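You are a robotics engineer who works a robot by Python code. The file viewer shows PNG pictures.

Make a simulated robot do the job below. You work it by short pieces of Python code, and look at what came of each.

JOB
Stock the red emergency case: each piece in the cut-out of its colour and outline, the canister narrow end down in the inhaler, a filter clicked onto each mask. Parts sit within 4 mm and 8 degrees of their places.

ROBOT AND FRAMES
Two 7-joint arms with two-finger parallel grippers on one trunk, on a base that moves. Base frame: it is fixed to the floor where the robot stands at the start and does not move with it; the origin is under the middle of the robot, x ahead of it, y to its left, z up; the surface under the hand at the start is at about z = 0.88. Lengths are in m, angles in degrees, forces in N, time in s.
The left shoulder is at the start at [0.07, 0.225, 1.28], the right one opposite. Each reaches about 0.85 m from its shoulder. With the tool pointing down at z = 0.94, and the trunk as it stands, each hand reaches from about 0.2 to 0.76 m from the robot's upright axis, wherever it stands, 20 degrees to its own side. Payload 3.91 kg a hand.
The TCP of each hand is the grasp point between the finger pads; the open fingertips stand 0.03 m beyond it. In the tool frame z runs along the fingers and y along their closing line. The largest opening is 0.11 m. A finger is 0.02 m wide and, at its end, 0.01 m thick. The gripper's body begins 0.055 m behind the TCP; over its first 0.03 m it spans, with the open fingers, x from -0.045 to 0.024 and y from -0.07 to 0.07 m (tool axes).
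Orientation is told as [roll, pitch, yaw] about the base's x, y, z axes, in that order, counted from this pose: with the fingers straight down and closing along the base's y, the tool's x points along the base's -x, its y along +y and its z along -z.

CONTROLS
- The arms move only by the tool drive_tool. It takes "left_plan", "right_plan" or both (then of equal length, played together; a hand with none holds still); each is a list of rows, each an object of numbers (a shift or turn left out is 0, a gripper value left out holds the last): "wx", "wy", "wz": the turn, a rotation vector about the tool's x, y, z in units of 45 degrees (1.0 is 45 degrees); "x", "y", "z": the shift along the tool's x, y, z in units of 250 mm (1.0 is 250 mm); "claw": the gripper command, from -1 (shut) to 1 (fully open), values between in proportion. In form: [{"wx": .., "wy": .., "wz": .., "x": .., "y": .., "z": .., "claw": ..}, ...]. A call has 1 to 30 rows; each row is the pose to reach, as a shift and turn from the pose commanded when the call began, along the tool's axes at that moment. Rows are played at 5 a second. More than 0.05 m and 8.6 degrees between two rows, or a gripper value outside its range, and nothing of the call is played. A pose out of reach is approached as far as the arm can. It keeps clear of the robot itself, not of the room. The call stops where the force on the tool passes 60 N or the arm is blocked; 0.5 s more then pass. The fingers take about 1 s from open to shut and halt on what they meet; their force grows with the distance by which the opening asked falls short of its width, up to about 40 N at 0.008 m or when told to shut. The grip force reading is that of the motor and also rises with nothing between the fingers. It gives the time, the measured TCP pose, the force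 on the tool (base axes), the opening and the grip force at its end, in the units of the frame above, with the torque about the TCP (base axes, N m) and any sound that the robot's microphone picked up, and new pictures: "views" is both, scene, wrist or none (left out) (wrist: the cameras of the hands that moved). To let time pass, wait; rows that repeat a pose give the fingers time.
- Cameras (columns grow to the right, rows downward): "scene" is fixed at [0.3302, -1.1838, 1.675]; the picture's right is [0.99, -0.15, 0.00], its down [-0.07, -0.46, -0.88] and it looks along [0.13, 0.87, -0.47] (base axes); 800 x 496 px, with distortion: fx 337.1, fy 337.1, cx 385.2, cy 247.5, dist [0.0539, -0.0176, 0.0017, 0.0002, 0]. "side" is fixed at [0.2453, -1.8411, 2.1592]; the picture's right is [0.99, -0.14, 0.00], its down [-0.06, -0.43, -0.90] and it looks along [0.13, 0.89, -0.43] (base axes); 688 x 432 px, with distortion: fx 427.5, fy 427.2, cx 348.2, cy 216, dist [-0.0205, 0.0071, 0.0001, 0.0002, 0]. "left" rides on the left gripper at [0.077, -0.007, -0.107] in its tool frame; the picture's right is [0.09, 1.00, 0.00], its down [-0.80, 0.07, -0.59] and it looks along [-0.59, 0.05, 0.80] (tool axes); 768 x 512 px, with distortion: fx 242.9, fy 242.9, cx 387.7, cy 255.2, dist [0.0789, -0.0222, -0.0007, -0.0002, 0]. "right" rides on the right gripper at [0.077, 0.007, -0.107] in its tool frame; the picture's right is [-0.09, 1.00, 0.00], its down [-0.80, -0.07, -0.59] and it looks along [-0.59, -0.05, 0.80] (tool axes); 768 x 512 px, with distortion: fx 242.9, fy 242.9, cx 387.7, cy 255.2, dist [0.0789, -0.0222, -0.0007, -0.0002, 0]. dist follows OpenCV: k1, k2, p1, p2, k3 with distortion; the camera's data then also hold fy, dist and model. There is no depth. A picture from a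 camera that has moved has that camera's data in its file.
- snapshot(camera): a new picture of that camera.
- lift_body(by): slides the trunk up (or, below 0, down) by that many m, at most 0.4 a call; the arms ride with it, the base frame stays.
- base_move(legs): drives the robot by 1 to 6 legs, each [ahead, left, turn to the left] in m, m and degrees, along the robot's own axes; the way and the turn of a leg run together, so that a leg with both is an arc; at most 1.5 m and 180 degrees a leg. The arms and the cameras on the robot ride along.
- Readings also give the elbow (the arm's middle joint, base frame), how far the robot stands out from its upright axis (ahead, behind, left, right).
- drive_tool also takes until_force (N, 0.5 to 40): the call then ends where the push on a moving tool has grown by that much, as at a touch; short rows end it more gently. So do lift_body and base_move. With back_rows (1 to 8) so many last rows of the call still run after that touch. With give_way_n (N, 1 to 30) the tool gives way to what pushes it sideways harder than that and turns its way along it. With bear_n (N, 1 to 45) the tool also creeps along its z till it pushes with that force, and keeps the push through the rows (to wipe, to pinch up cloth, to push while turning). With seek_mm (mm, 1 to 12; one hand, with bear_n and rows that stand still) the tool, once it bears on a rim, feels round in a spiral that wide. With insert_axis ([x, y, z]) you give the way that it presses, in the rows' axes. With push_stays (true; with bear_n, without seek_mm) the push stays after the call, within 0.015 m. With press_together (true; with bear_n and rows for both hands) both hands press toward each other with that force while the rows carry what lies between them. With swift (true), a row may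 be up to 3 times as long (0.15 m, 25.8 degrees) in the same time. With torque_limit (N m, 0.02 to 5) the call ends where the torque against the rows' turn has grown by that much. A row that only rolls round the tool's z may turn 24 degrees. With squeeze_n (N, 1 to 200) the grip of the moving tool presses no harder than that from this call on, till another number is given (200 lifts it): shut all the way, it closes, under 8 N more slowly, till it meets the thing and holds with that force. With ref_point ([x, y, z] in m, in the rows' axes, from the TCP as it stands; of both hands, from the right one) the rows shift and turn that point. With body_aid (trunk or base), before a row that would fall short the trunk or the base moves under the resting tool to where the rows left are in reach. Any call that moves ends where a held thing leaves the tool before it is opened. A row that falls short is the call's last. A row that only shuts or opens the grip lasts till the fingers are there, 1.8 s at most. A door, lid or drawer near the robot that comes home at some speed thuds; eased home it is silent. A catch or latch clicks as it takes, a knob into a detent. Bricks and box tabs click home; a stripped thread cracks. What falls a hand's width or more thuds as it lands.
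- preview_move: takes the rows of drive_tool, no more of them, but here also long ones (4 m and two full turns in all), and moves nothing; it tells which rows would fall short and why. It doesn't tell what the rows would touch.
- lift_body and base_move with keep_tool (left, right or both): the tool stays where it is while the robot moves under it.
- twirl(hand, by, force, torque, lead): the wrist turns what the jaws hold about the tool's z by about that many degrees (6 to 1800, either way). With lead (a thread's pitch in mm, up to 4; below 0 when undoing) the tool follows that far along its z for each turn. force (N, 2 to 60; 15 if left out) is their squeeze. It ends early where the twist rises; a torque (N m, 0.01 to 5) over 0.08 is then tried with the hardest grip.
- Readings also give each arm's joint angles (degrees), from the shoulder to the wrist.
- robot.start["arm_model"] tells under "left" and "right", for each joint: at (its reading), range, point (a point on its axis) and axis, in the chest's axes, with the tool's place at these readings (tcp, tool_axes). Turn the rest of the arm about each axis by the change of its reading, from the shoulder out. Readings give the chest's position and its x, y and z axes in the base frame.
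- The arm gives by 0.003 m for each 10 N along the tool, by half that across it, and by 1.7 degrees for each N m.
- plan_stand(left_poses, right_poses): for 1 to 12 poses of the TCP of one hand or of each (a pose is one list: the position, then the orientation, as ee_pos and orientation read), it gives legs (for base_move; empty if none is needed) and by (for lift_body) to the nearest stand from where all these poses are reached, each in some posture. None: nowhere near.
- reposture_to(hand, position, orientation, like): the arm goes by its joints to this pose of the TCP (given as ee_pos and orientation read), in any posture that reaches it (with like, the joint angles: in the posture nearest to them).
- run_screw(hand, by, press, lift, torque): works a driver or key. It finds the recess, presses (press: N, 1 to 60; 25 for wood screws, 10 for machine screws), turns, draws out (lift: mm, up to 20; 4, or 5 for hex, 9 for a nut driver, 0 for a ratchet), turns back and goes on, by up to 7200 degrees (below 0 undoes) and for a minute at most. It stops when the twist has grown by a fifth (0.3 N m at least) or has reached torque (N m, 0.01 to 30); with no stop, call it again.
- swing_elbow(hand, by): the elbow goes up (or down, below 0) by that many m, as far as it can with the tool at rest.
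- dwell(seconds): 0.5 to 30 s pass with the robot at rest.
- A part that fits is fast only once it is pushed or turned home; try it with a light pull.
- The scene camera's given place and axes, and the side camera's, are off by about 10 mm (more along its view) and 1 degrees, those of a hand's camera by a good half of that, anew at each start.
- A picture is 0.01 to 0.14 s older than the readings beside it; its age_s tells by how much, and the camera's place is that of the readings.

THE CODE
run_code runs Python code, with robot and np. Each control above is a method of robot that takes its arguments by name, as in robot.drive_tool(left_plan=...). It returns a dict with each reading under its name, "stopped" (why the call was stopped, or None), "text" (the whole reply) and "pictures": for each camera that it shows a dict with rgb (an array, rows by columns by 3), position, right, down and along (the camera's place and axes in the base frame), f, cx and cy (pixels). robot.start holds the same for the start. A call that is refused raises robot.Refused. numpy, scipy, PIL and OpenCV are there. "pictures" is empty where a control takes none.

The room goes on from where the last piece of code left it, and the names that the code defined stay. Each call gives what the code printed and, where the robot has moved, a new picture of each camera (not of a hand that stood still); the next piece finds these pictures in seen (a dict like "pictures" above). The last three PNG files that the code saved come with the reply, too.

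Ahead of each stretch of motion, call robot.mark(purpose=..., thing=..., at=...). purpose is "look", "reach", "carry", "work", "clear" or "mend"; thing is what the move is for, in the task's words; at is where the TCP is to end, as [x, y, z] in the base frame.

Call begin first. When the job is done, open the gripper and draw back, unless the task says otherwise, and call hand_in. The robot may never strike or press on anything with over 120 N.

Request:
begin()

```text
The code runs in /workdir/runs/start0.
t: 0.0
left_ee_pos: [0.5115, -0.0029, 1.1292]
left_orientation: [0.1, 0.2, 0.0]
left_contact_force: [0.3, -0.6, -0.7]
left_torque: [-0.05, -0.04, 0.04]
left_finger_gap: 0.11
left_grasp_force: 0.1
left_joint angles: [115.8, 6.6, -105.7, 77.4, -83.7, 27.6, 158.8]
left_elbow: [0.3429, 0.2387, 1.4094]
right_ee_pos: [0.3164, -0.4035, 1.1807]
right_orientation: [0.0, 0.1, -0.1]
right_contact_force: [-1.2, -0.7, -0.5]
right_torque: [0.03, 0.01, 0.03]
right_finger_gap: 0.1101
right_grasp_force: 0.1
right_joint angles: [20.8, 130.0, -8.3, 126.9, -77.9, 38.9, 120.6]
right_elbow: [0.0216, -0.4565, 1.4681]
trunk travel left (down, up): [-0.775, 0.165]
robot x, y, heading: [0.0013, 0.0022, -0.1]
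stands out: [0.561, 0.265, 0.309, 0.538]
chest position: [0.0049, -0.0009, 1.2803]
chest axes: [[1.0, 0.0, -0.0034], [0.0, 1.0, 0.0018], [0.0034, -0.0018, 1.0]]
at 0 s; pictures: scene, right, left, side
```

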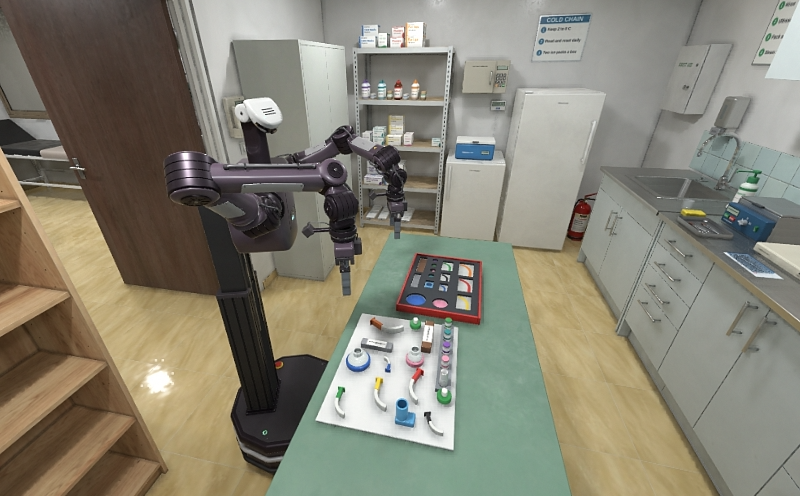

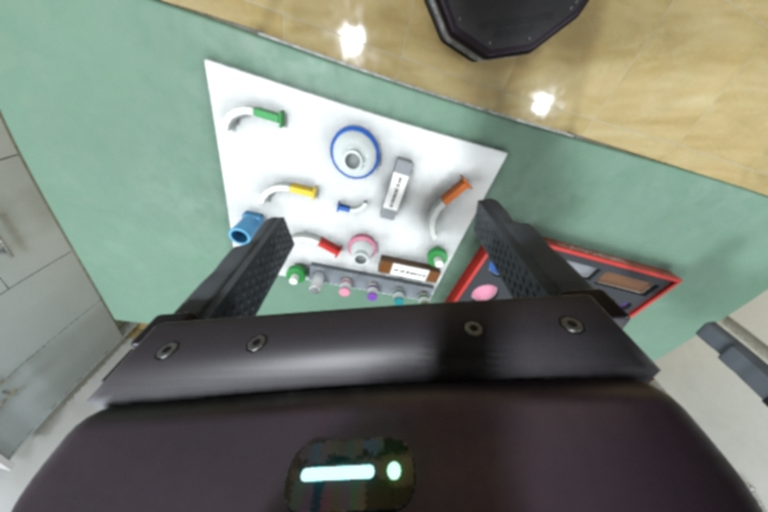

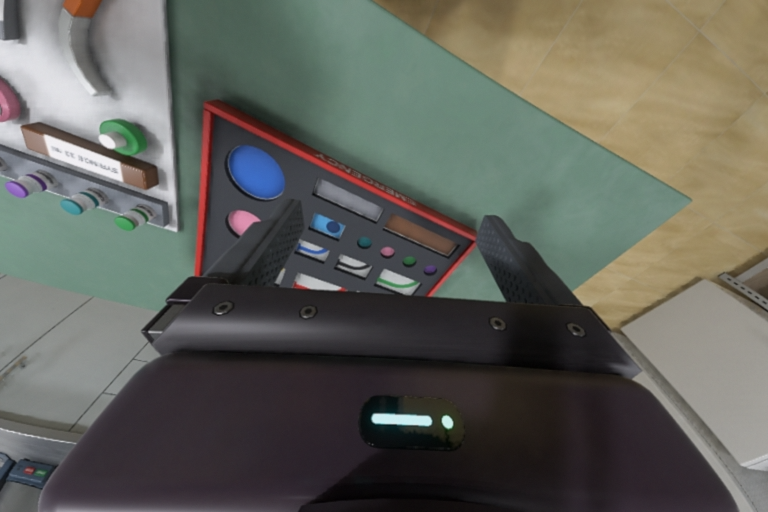

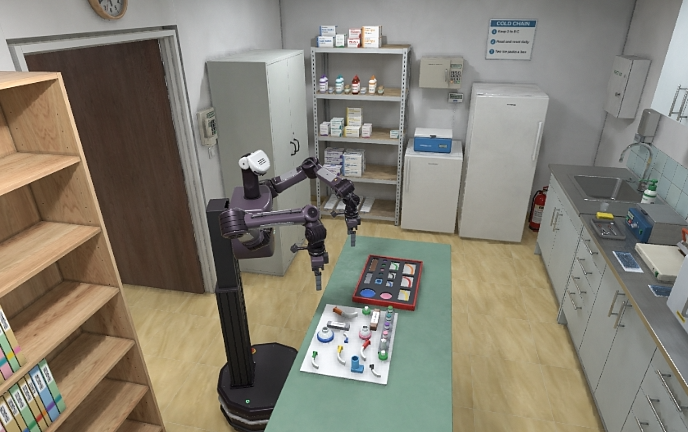

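```python
import cv2, json
from PIL import Image
print(robot.start.keys())
S=robot.start['pictures']
for k,p in S.items():
    print(k,{a:(b if a!='rgb' else b.shape) for a,b in p.items()})
print(robot.start['arm_model'])
def crop(p,box,s,name):
    im=p['rgb'] if isinstance(p,dict) else p
    x0,y0,x1,y1=box
    c=cv2.resize(im[y0:y1,x0:x1],None,fx=s,fy=s,interpolation=cv2.INTER_CUBIC)
    Image.fromarray(c).save(name)
crop(S['scene'],(300,240,510,460),5,'a.png')
crop(S['right'],(190,40,530,320),4,'b.png')
crop(S['left'],(0,0,500,320),3,'c.png')
```

```text
dict_keys(['stopped', 'text', 't', 'left_ee_pos', 'left_orientation', 'left_contact_force', 'left_torque', 'left_finger_gap', 'left_grasp_force', 'left_joint angles', 'left_elbow', 'right_ee_pos', 'right_orientation', 'right_contact_force', 'right_torque', 'right_finger_gap', 'right_grasp_force', 'right_joint angles', 'right_elbow', 'trunk travel left (down, up)', 'robot x, y, heading', 'stands out', 'chest position', 'chest axes', 'pictures', 'arm_model'])
scene {'position': array([ 0.3302, -1.1838,  1.675 ]), 'right': array([ 0.9891, -0.147 ,  0.    ]), 'down': array([-0.069 , -0.464 , -0.8831]), 'along': array([ 0.1298,  0.8735, -0.4691]), 'f': 337.1, 'cx': 385.2, 'cy': 247.5, 'fy': 337.1, 'dist': array([ 0.0539, -0.0176,  0.0017,  0.0002,  0.    ]), 'model': 'radial', 'age_s': 0.066, 'rgb': (496, 800, 3)}
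right {'position': array([ 0.2384, -0.3979,  1.2876]), 'right': array([8.630e-02, 9.963e-01, 8.000e-04]), 'down': array([ 0.8015, -0.0699,  0.5938]), 'along': array([ 0.5917, -0.0507, -0.8046]), 'f': 242.9, 'cx': 387.7, 'cy': 255.2, 'fy': 242.9, 'dist': array([ 0.0789, -0.0222, -0.0007, -0.0002,  0.    ]), 'model': 'radial', 'age_s': 0.03, 'rgb': (512, 768, 3)}
left {'position': array([ 0.4346, -0.0087,  1.2362]), 'right': array([-0.0881,  0.9961,  0.0029]), 'down': array([0.8019, 0.0692, 0.5934]), 'along': array([ 0.5909,  0.0547, -0.8049]), 'f': 242.9, 'cx': 387.7, 'cy': 255.2, 'fy': 242.9, 'dist': array([ 0.0789, -0.0222, -0.0007, -0.0002,  0.    ]), 'model': 'radial', 'age_s': 0.031, 'rgb': (512, 768, 3)}
side {'position': array([ 0.2453, -1.8411,  2.1592]), 'right': array([ 0.9897, -0.1432,  0.    ]), 'down': array([-0.0623, -0.4304, -0.9005]), 'along': array([ 0.129 ,  0.8912, -0.4349]), 'f': 427.5, 'cx': 348.2, 'cy': 216.0, 'fy': 427.2, 'dist': array([-0.0205,  0.0071,  0.0001,  0.0002,  0.    ]), 'model': 'radial', 'age_s': 0.089, 'rgb': (432, 688, 3)}
{'left': {'at': [115.83, 6.57, -105.68, 77.41, -83.68, 27.62, 158.83], 'range': [[-66.0, 170.0], [-23.0, 147.0], [-147.0, 147.0], [2.0, 144.0], [-84.0, 84.0], [-115.0, 115.0], [-172.0, 172.0]], 'point': [[0.0657, 0.1573, 0.0001], [0.0657, 0.2273, 0.0], [0.146, 0.2376, 0.0392], [0.3379, 0.2427, 0.1268], [0.4703, -0.0099, 0.1096], [0.5031, 0.0025, 0.0433], [0.5034, 0.0024, -0.0117]], 'axis': [[0.0, -1.0, 0.0018], [-0.4387, 0.0016, 0.8986], [-0.8927, -0.1152, -0.4356], [0.3946, 0.267, -0.8792], [-0.8239, -0.3209, -0.4672], [-0.3609, 0.9326, -0.0041], [-0.0053, 0.0023, 1.0]], 'slides': [False, False, False, False, False, False, False], 'tcp': [0.5041, 0.0021, -0.1467], 'tool_axes': [[-1.0, 0.0002, -0.0053], [0.0002, 1.0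, -0.0023], [0.0053, -0.0023, -1.0]]}, 'right': {'at': [20.82, 130.01, -8.28, 126.87, -77.91, 38.95, 120.63], 'range': [[-66.0, 170.0], [-23.0, 147.0], [-147.0, 147.0], [2.0, 144.0], [-84.0, 84.0], [-115.0, 115.0], [-172.0, 172.0]], 'point': [[0.0657, -0.1527, 0.0007], [0.0657, -0.2227, 0.0008], [0.0449, -0.2916, 0.055], [0.0158, -0.454, 0.1863], [0.2827, -0.3576, 0.1536], [0.3071, -0.3983, 0.0955], [0.3073, -0.3984, 0.0405]], 'axis': [[0.0, -1.0, 0.0018], [-0.9335, -0.0006, -0.3586], [-0.2306, -0.7648, 0.6016], [-0.1373, 0.6376, 0.758], [0.3936, -0.6671, 0.6325], [0.8601, 0.5102, 0.0029], [0.0051, -0.0028, -1.0]], 'slides': [False, False, False, False, False, False, False], 'tcp': [0.308, -0.3988, -0.0945], 'tool_axes': [[-1.0, -0.0009, -0.0051], [-0.0009, 1.0, -0.0028], [0.0051, -0.0028, -1.0]]}}
at 0 s; pictures: a.png, b.png, c.png
```

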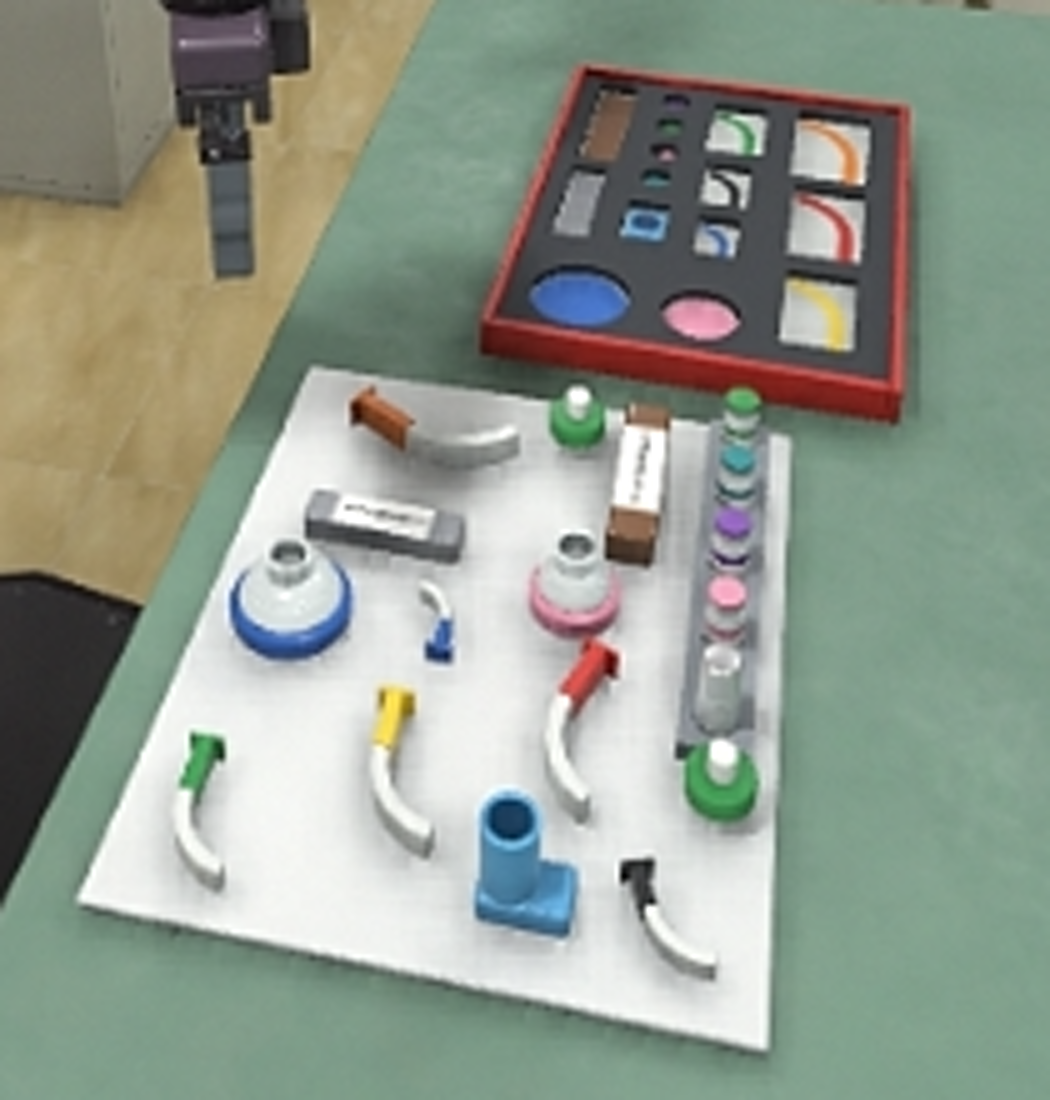

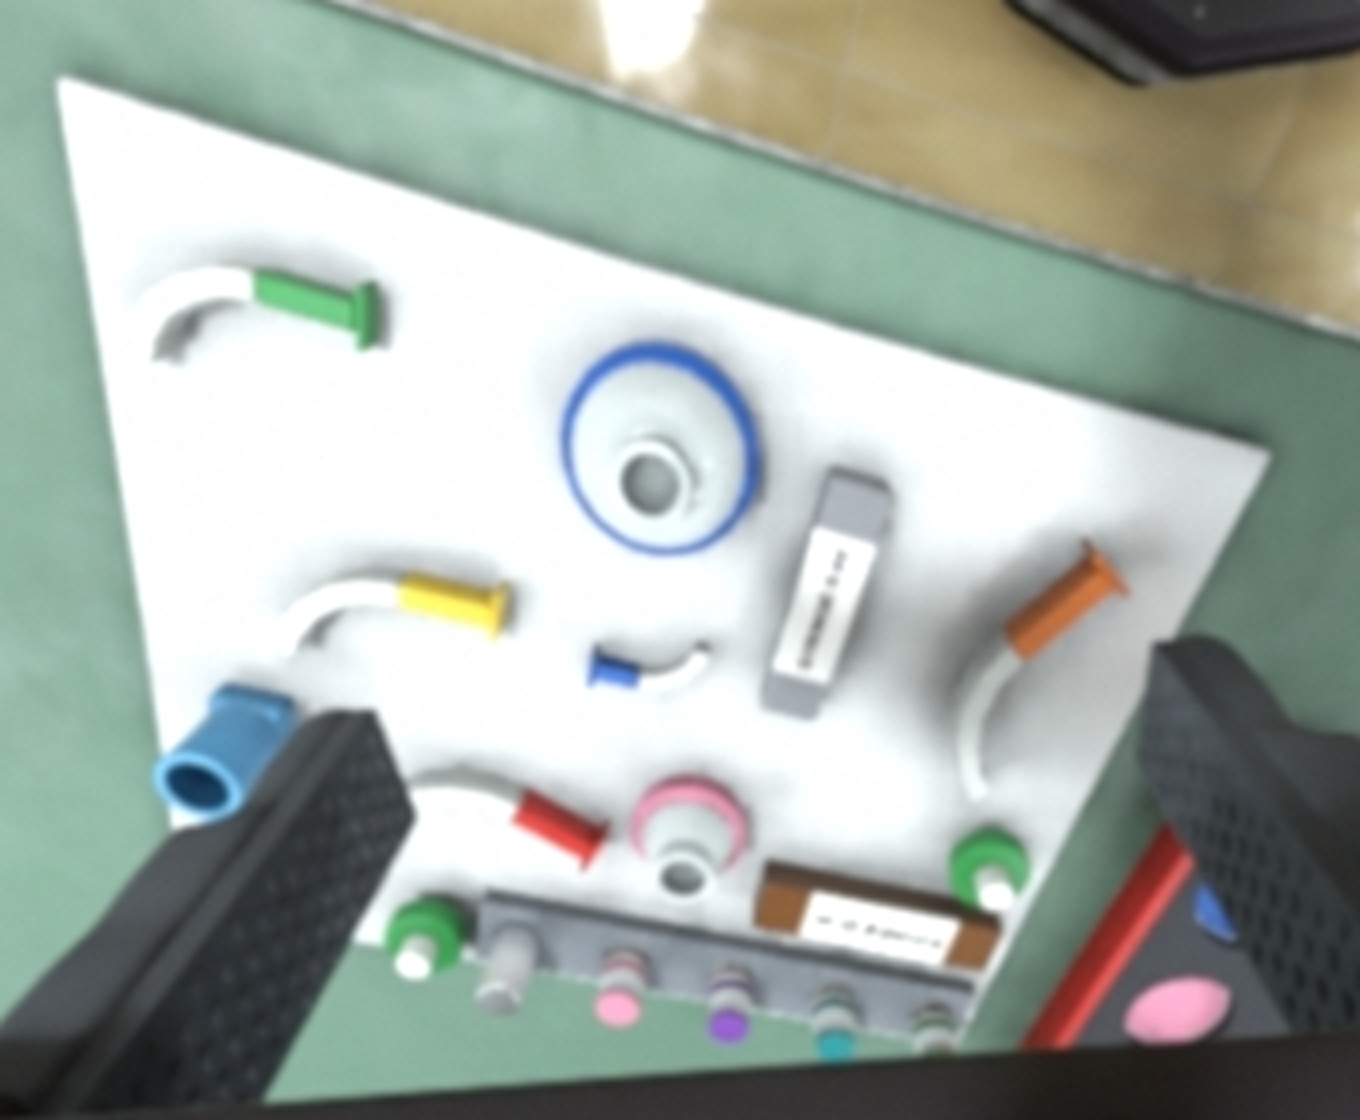

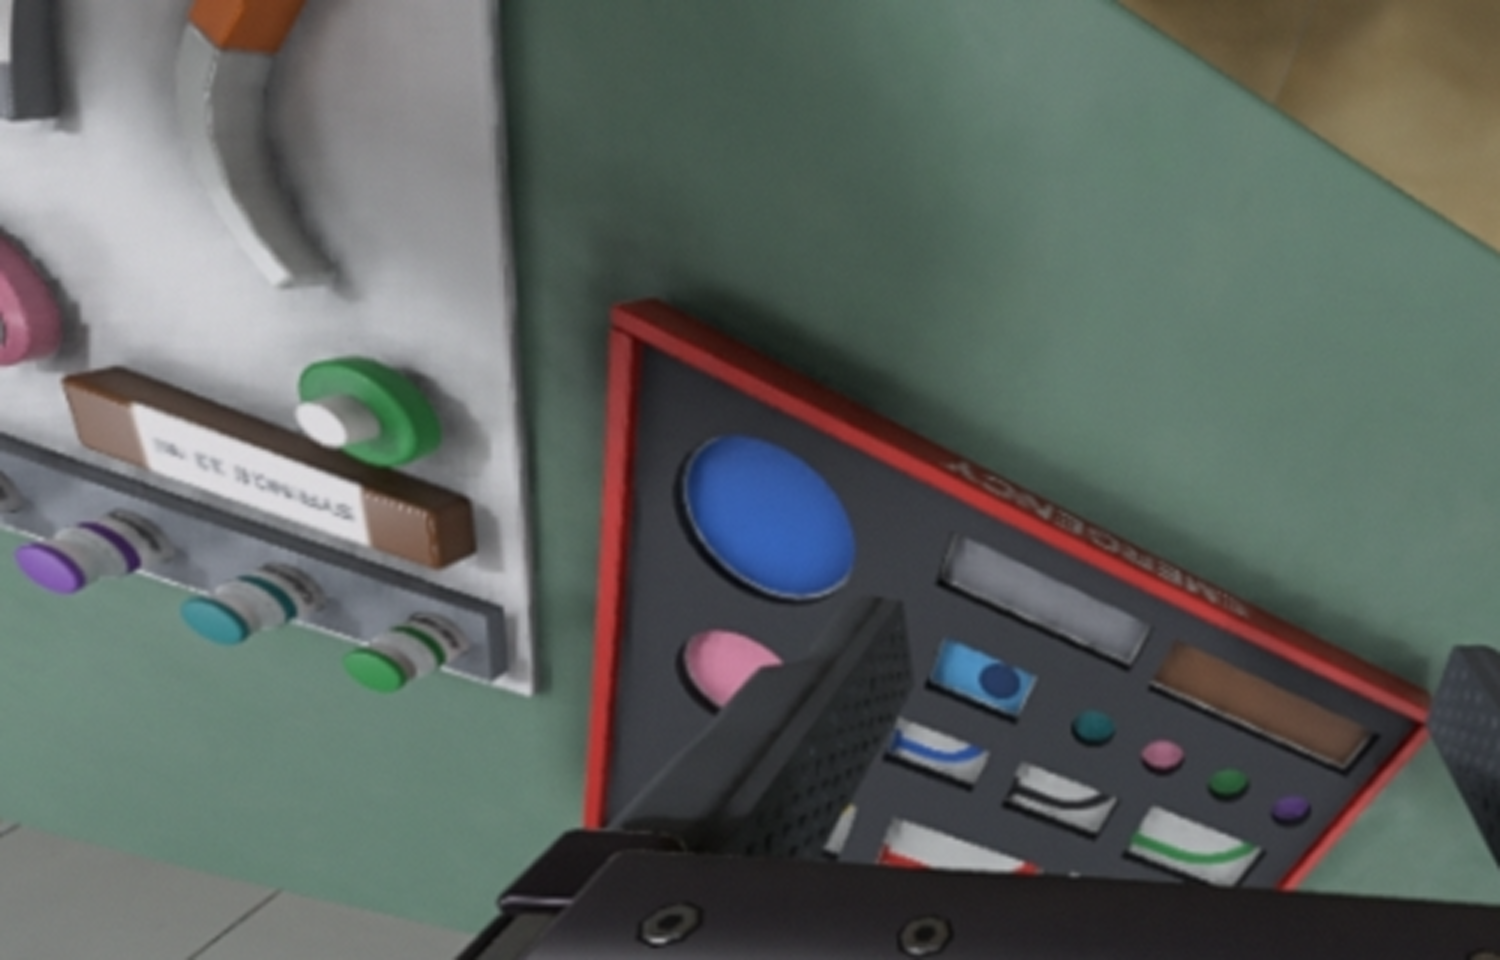

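```python
from scipy.spatial.transform import Rotation as Rot
from PIL import ImageDraw
def camRt(p):
    R=np.array([p['right'],p['down'],p['along']],float)
    u,s,vt=np.linalg.svd(R); R=u@vt
    return R,np.array(p['position'],float)
def KD(p):
    return np.array([[p['f'],0,p['cx']],[0,p.get('fy',p['f']),p['cy']],[0,0,1.]]),np.array(p['dist'],float)
def proj(p,X):
    R,c=camRt(p); X=np.asarray(X,float); sh=X.shape[:-1]
    Y=(X.reshape(-1,3)-c)@R.T
    x=Y[:,0]/Y[:,2]; y=Y[:,1]/Y[:,2]
    k1,k2,p1,p2,k3=p['dist']; r2=x*x+y*y
    f=1+k1*r2+k2*r2**2+k3*r2**3
    xd=x*f+2*p1*x*y+p2*(r2+2*x*x); yd=y*f+p1*(r2+2*y*y)+2*p2*x*y
    uv=np.stack([p['f']*xd+p['cx'],p.get('fy',p['f'])*yd+p['cy']],-1)
    uv[(Y[:,2]<=0)|(r2>3.6)]=-1e4
    return uv.reshape(sh+(2,))
def ray(p,uv):
    R,c=camRt(p); K,D=KD(p)
    uv=np.asarray(uv,float).reshape(-1,1,2)
    n=cv2.undistortPointsIter(uv,K,D,None,None,(3,100,1e-9)).reshape(-1,2)
    d=np.c_[n,np.ones(len(n))]@R
    return c,d/np.linalg.norm(d,axis=1,keepdims=True)
def onz(p,uv,z):
    c,d=ray(p,uv); t=(z-c[2])/d[:,2]
    o=c+d*t[:,None]
    return o[0] if np.ndim(uv)==1 else o
def tri(obs):
    A=np.zeros((3,3));b=np.zeros(3);L=[]
    for p,uv in obs:
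        c,d=ray(p,uv);d=d[0];M=np.eye(3)-np.outer(d,d);A+=M;b+=M@c;L.append((c,M))
    X=np.linalg.solve(A,b)
    return X,[round(float(np.linalg.norm(M@(X-c)))*1000,1) for c,M in L]
def ortho(p,xr,yr,z,res=0.0005,grid=0.05,name=None):
    # image up = +x, image left = +y
    xs=np.arange(xr[1],xr[0],-res); ys=np.arange(yr[1],yr[0],-res)
    XX,YY=np.meshgrid(xs,ys,indexing='ij')
    uv=proj(p,np.stack([XX,YY,np.full_like(XX,z)],-1)).astype(np.float32)
    im=cv2.remap(p['rgb'],uv[...,0],uv[...,1],cv2.INTER_CUBIC)
    if grid:
        im=im.copy()
        for x in np.arange(np.ceil(xr[0]/grid)*grid,xr[1],grid):
            r=int(round((xr[1]-x)/res)); 
            if r<im.shape[0]: im[r,::4]=(255,255,0)
            cv2.putText(im,'%.3f'%x,(2,r-2),0,0.4,(255,0,255),1)
        for y in np.arange(np.ceil(yr[0]/grid)*grid,yr[1],grid):
            c=int(round((yr[1]-y)/res)); 
            if c<im.shape[1]: im[::4,c]=(255,255,0)
            cv2.putText(im,'%.3f'%y,(c+2,12),0,0.4,(255,0,255),1)
    if name: Image.fromarray(im).save(name)
    return im
def avgsnap(cam,n=6):
    ps=[robot.snapshot(camera=cam)['pictures'][cam] for i in range(n)]
    p=dict(ps[-1]); p['rgb']=np.mean([q['rgb'].astype(float) for q in ps],0).round().astype(np.uint8)
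    return p
r=robot.snapshot(camera='scene'); print(r['text'])
ortho(S['scene'],(0.25,0.85),(-0.65,0.35),0.88,0.0007,name='a.png')
ortho(S['right'],(0.25,0.85),(-0.65,0.35),0.88,0.0007,name='b.png')
ortho(S['left'],(0.25,0.85),(-0.65,0.35),0.88,0.0007,name='c.png');
```

```text
taken
at 0 s; pictures: a.png, b.png, c.png
```

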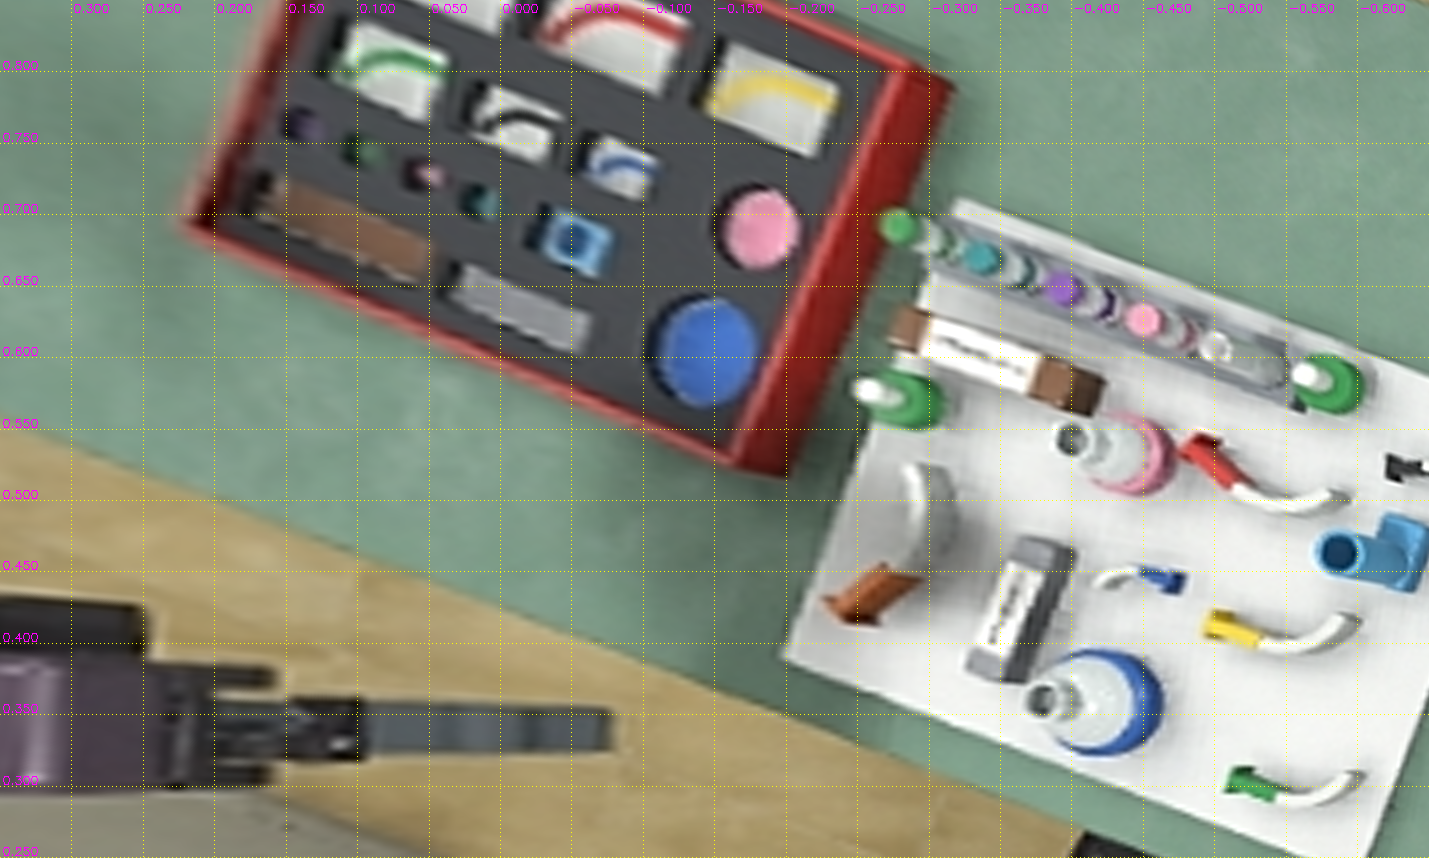

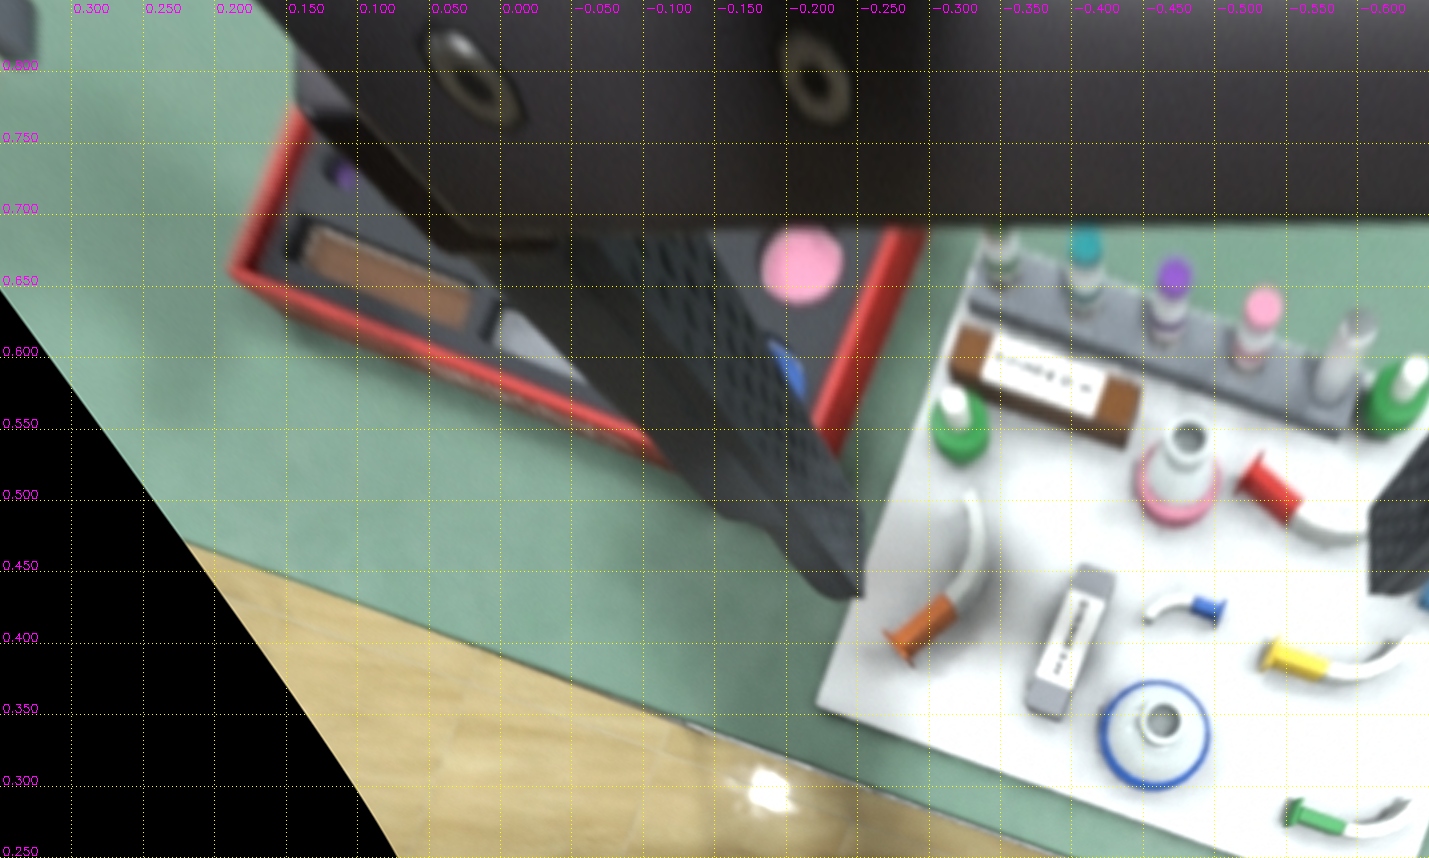

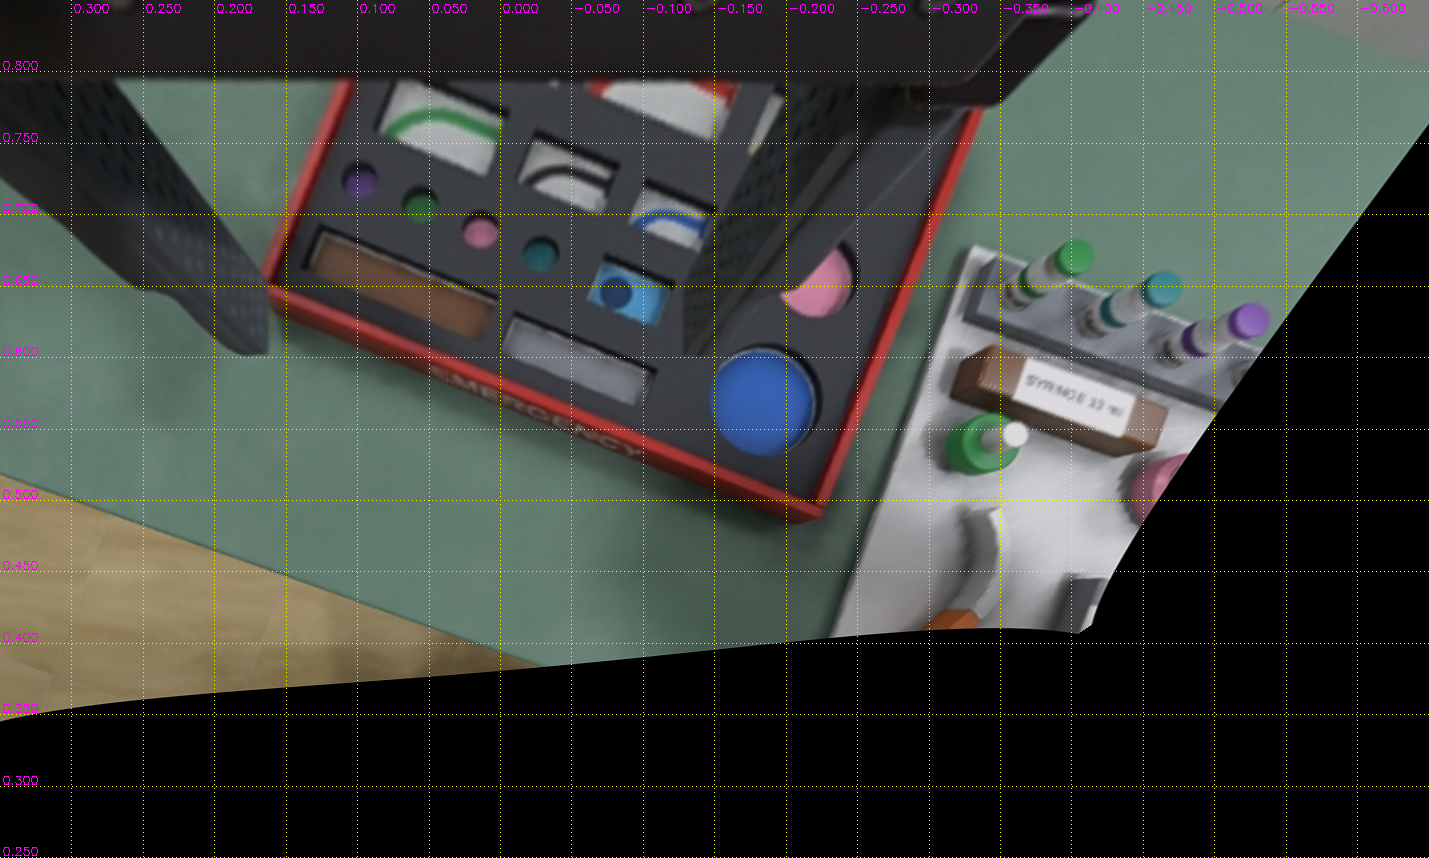

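```python
A0={c:avgsnap(c,8) for c in ['scene','side','left','right']}
def tile(items,name,ncol=3):
    ims=[]
    for im,box,s in items:
        im=im['rgb'] if isinstance(im,dict) else im
        x0,y0,x1,y1=box
        ims.append(cv2.resize(im[y0:y1,x0:x1],None,fx=s,fy=s,interpolation=cv2.INTER_CUBIC))
    H=max(i.shape[0] for i in ims);W=max(i.shape[1] for i in ims)
    nr=(len(ims)+ncol-1)//ncol
    o=np.zeros((H*nr,W*ncol,3),np.uint8)
    for k,i in enumerate(ims):
        o[(k//ncol)*H:(k//ncol)*H+i.shape[0],(k%ncol)*W:(k%ncol)*W+i.shape[1]]=i
    Image.fromarray(o).save(name)
tile([(A0['scene'],(425,360,465,410),12),(A0['scene'],(395,310,435,360),12),(A0['scene'],(388,390,428,435),12),
      (A0['left'],(90,110,160,170),7),(A0['right'],(280,255,340,305),8),(A0['side'],(368,335,398,370),16)],'a.png')
ortho(A0['scene'],(0.15,1.0),(-0.8,0.3),0.88,0.0008,name='b.png');
crop(A0['side'],(200,220,460,432),5,'c.png')
```

```text
at 0 s; pictures: a.png, b.png, c.png
```

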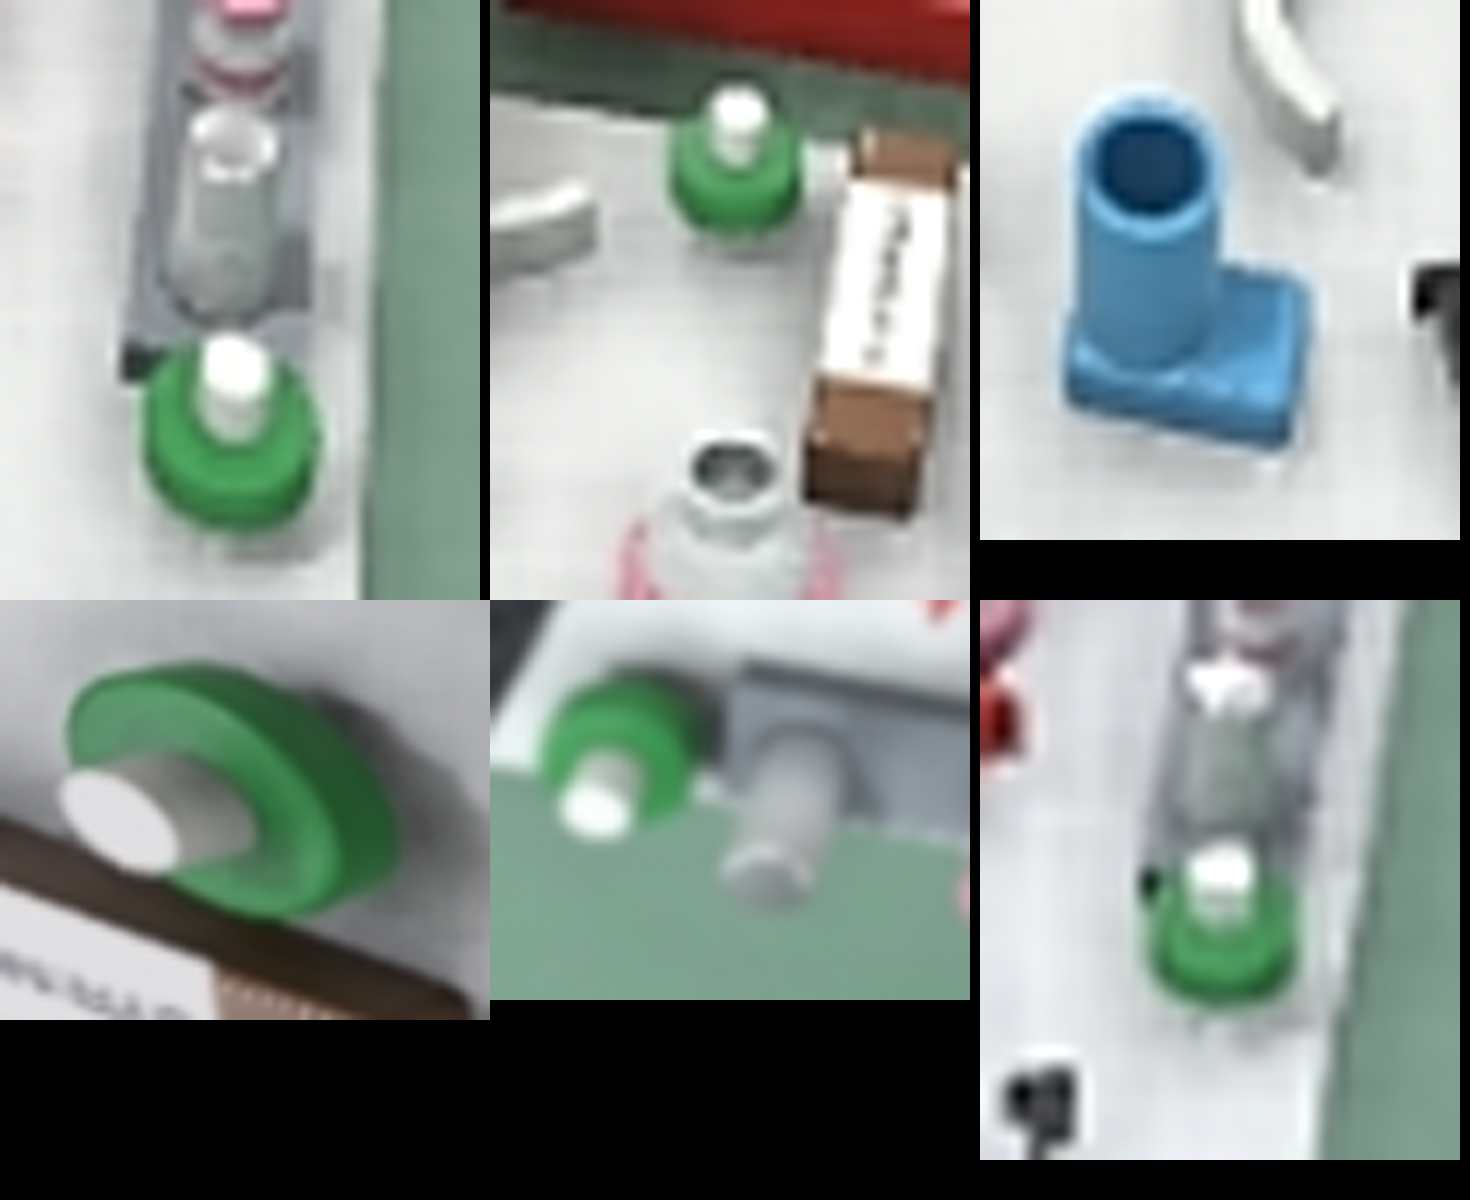

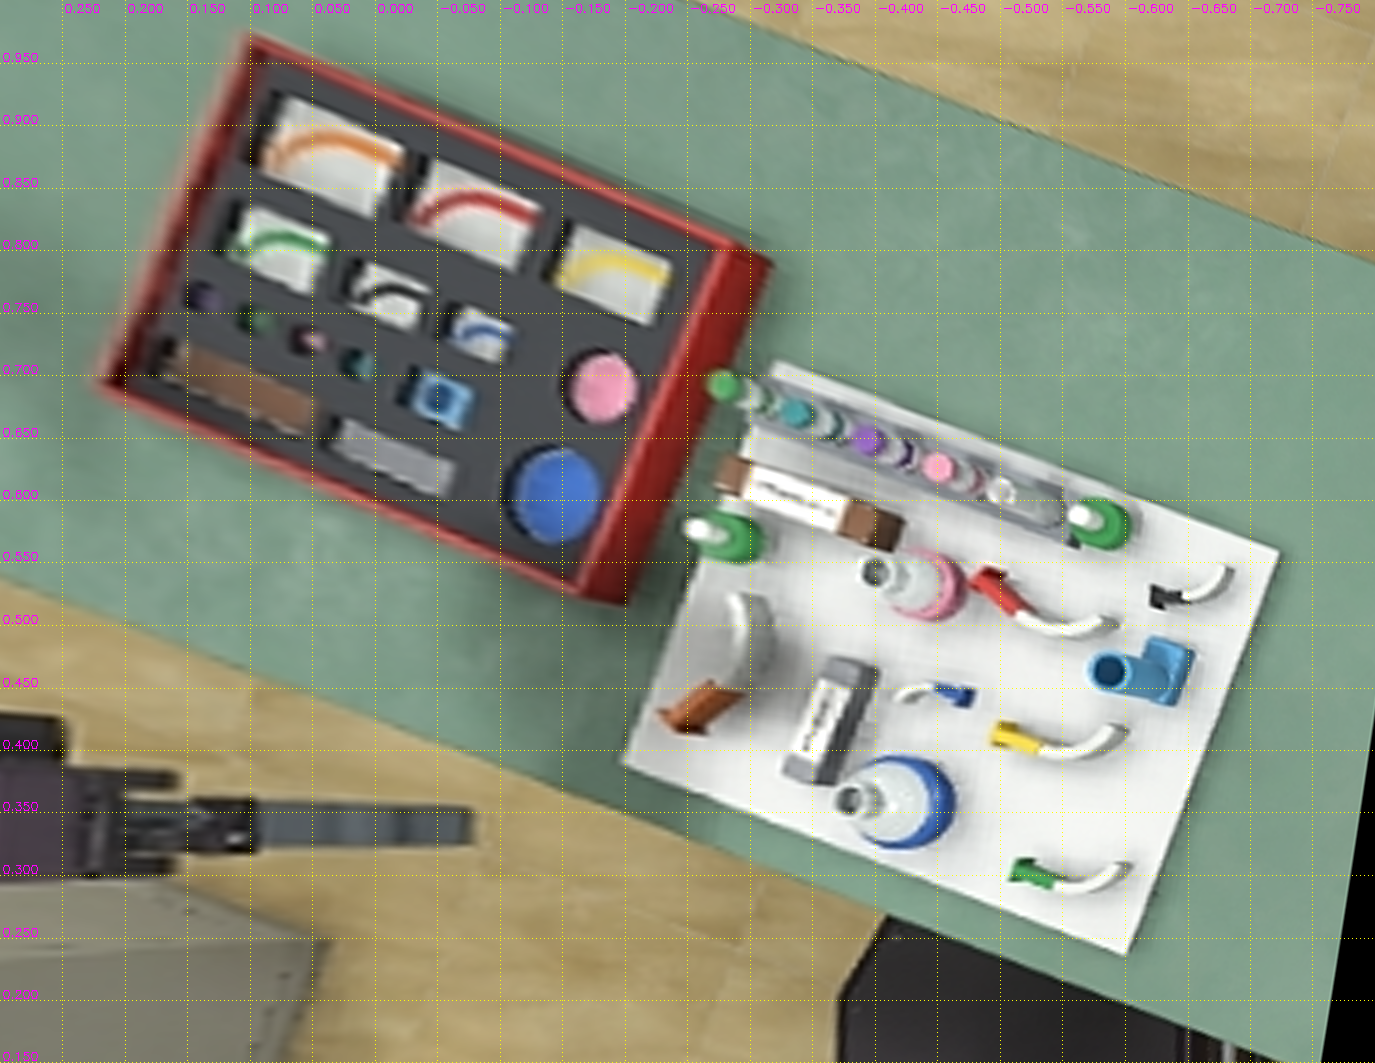

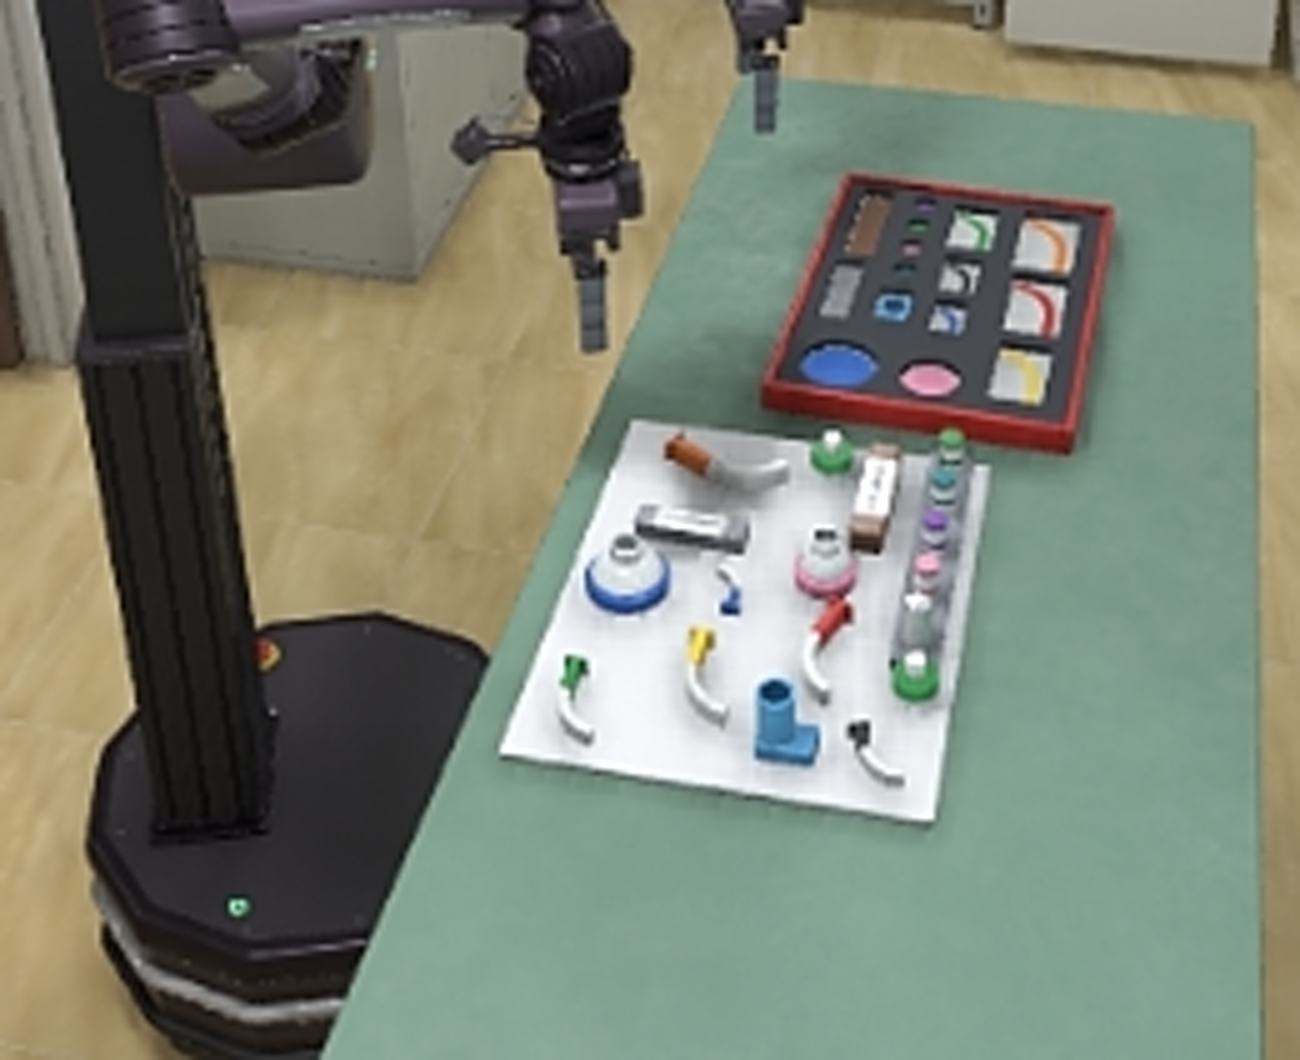

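```python
from scipy.optimize import least_squares
AM=robot.start['arm_model']
R0=np.diag([-1.,1,-1])
def rpy2R(o): return Rot.from_euler('xyz',o,degrees=True).as_matrix()@R0
def R2rpy(R): return Rot.from_matrix(R@R0.T).as_euler('xyz',degrees=True)
def Rz(a): return Rot.from_euler('z',a,degrees=True).as_matrix()
def rod(a,t):
    K=np.array([[0,-a[2],a[1]],[a[2],0,-a[0]],[-a[1],a[0],0]]); return np.eye(3)+np.sin(t)*K+(1-np.cos(t))*K@K
KM={}
for h in AM:
    m=AM[h]; ax=np.array(m['axis']); ax/=np.linalg.norm(ax,axis=1,keepdims=True)
    KM[h]=dict(q0=np.array(m['at']),P=np.array(m['point']),A=ax,lim=np.array(m['range']),tcp=np.array(m['tcp']),R=np.array(m['tool_axes']).T)
def fk(h,q,full=False):
    m=KM[h]; R=np.eye(3); t=np.zeros(3); Ps=[];As=[]
    for i in range(7):
        Ps.append(R@m['P'][i]+t); As.append(R@m['A'][i])
        Ri=rod(m['A'][i],np.radians(q[i]-m['q0'][i])); ti=m['P'][i]-Ri@m['P'][i]
        t=R@ti+t; R=R@Ri
    if full: return R@m['tcp']+t,R@m['R'],np.array(Ps),np.array(As)
    return R@m['tcp']+t,R@m['R']
def ik(h,p,R,q,iters=60,margin=3):
    m=KM[h]; q=np.array(q,float); lo=m['lim'][:,0]+margin; hi=m['lim'][:,1]-margin
    q=np.clip(q,lo,hi)
    for it in range(iters):
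        pp,RR,Ps,As=fk(h,q,True)
        e=np.r_[p-pp,0.2*Rot.from_matrix(R@RR.T).as_rotvec()]
        if np.linalg.norm(e)<3e-4: return q,True
        J=np.vstack([np.cross(As,pp-Ps).T,0.2*As.T]); act=np.ones(7,bool)
        for k in range(3):
            Ja=J*act; dq=np.degrees(Ja.T@np.linalg.solve(Ja@Ja.T+1e-4*np.eye(6),e))
            bad=((q<=lo+1e-6)&(dq<0))|((q>=hi-1e-6)&(dq>0))
            if not bad.any(): break
            act&=~bad
        s=np.abs(dq).max(); 
        if s>20: dq*=20/s
        q=np.clip(q+dq,lo,hi)
    return q,False
for h in KM:
    for q in [np.zeros(7)]:
        p,R,Ps,As=fk(h,q,True); print(h,p.round(3),'\n',R.round(2),'\n',Ps.round(3),'\n',As.round(2))
rng=np.random.default_rng(0)
def sols(h,p,R,n=12):
    o=[]
    for k in range(n):
        q,ok=ik(h,p,R,KM[h]['q0'] if k==0 else rng.uniform(KM[h]['lim'][:,0],KM[h]['lim'][:,1]))
        if ok:o.append(q)
    return o
for y in range(-180,180,45):
    o=sols('right',np.array([0.5,-0.2,-0.36]),rpy2R([0,0,y]))
    print(y,[(q.round().astype(int).tolist()) for q in o[:4]])
```

```text
left [ 0.069  0.226 -0.85 ] 
 [[-1.  0.  0.]
 [ 0.  1. -0.]
 [-0. -0. -1.]] 
 [[ 0.066  0.157  0.   ]
 [ 0.066  0.227 -0.   ]
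 [ 0.066  0.227 -0.09 ]
 [ 0.087  0.227 -0.3  ]
 [ 0.068  0.226 -0.585]
 [ 0.068  0.226 -0.66 ]
 [ 0.068  0.226 -0.715]] 
 [[ 0. -1.  0.]
 [ 1. -0.  0.]
 [-0.  0.  1.]
 [-0. -1.  0.]
 [ 1. -0.  0.]
 [-0. -1.  0.]
 [-0.  0.  1.]]
right [ 0.069 -0.224 -0.849] 
 [[-1. -0.  0.]
 [-0.  1. -0.]
 [-0. -0. -1.]] 
 [[ 0.066 -0.153  0.001]
 [ 0.066 -0.223  0.001]
 [ 0.066 -0.223 -0.089]
 [ 0.087 -0.223 -0.299]
 [ 0.068 -0.224 -0.584]
 [ 0.068 -0.224 -0.659]
 [ 0.068 -0.224 -0.714]] 
 [[ 0. -1.  0.]
 [-1.  0. -0.]
 [ 0. -0. -1.]
 [-0. -1.  0.]
 [-1. -0. -0.]
 [ 0. -1.  0.]
 [ 0. -0. -1.]]
-180 [[80, 40, -94, 87, -79, -7, -43], [14, -5, 2, 97, -13, -112, -169]]
-135 [[14, -5, 2, 97, -13, -112, 146], [14, -5, 2, 97, -13, -112, 146], [14, -4, 2, 97, -13, -112, 146]]
-90 [[14, -4, 2, 97, -13, -112, 101], [14, 1, -6, 97, 7, -112, 89], [14, -4, 2, 97, -13, -112, 101], [14, -4, 2, 97, -13, -112, 101]]
-45 [[14, -4, 2, 97, -13, -112, 56]]
0 [[86, 39, -103, 88, -75, -2, 139], [86, 40, -102, 88, -75, -3, 139], [14, -1, -2, 98, -2, -112, 4], [15, 3, -8, 97, 13, -112, -5]]
45 [[14, -4, 2, 97, -13, -112, -34]]
90 [[14, -1, -3, 98, 0, -112, -87], [78, 40, -91, 87, -81, -8, 46], [80, 40, -93, 87, -80, -7, 47], [79, 40, -93, 87, -80, -8, 46]]
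135 [[91, 38, -110, 89, -70, 1, 6], [83, 40, -99, 88, -77, -4, 3], [14, 0, -4, 98, 3, -112, -134], [79, 40, -92, 87, -80, -8, 1]]
at 0 s; pictures: none, as the robot has not moved
```

```python
TH=-20.
def T2B(u,v,z=0): return Rz(TH)@np.array([u,v,z],float)
def B2T(X): return np.asarray(X,float)@Rz(TH)
LOG=[]   # all hand pictures with readings
last=robot.start
def keep(r,tag):
    for c,p in r['pictures'].items():
        if c in('left','right'):
            p=dict(p); p.update(hand=c,tag=tag,ee=np.array(r[c+'_ee_pos']),ori=np.array(r[c+'_orientation']),gap=r[c+'_finger_gap'])
            LOG.append(p)
def look(h,tag,n=4):
    rs=[robot.snapshot(camera=h) for i in range(n)]
    p=dict(rs[-1]['pictures'][h]); p['rgb']=np.mean([r['pictures'][h]['rgb'].astype(float) for r in rs],0).round().astype(np.uint8)
    p.update(hand=h,tag=tag,ee=np.array(last[h+'_ee_pos']),ori=np.array(last[h+'_orientation']),gap=last[h+'_finger_gap'])
    LOG.append(p); print('pic',len(LOG)-1,h,tag); return p
for h in('left','right'):
    p=dict(A0[h]);p.update(hand=h,tag='start',ee=np.array(last[h+'_ee_pos']),ori=np.array(last[h+'_orientation']),gap=last[h+'_finger_gap']);LOG.append(p)
d=Rz(10)@T2B(0.02,0.13)/0.995
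robot.mark(purpose='reach',thing='stand square to the table, between mat and case',at=(T2B(0.02,0.13)+T2B(0.3164,-0.4035,1.18)).tolist())
last=robot.base_move(legs=[[float(d[0]),float(d[1]),-20]])
print(last['text'])
pl=look('left','s1');pr=look('right','s1')
```

```text
t: 2.1
left_ee_pos: [0.5443, -0.0627, 1.129]
left_orientation: [0.1, 0.2, -19.9]
left_contact_force: [0.6, 0.0, 0.2]
left_torque: [0.01, -0.01, 0.01]
left_finger_gap: 0.11
left_grasp_force: 0.0
left_joint angles: [115.8, 6.5, -105.7, 77.3, -83.7, 27.7, 158.8]
left_elbow: [0.4681, 0.2222, 1.4075]
right_ee_pos: [0.2243, -0.3723, 1.1816]
right_orientation: [0.1, 0.2, -19.9]
right_contact_force: [-0.3, -0.1, -0.8]
right_torque: [0.01, -0.01, 0.02]
right_finger_gap: 0.1101
right_grasp_force: 0.0
right_joint angles: [20.8, 130.0, -8.3, 126.8, -77.9, 39.0, 120.6]
right_elbow: [-0.0704, -0.3211, 1.4653]
trunk travel left (down, up): [-0.775, 0.165]
robot x, y, heading: [0.0632, 0.1166, -20.0]
stands out: [0.561, 0.265, 0.309, 0.538]
chest position: [0.0673, 0.1102, 1.2795]
chest axes: [[0.9401, -0.3408, -0.0036], [0.3408, 0.9402, 0.0012], [0.003, -0.0023, 1.0]]
pic 2 left s1
pic 3 right s1
at 2 s; pictures: scene, right, left, side
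```

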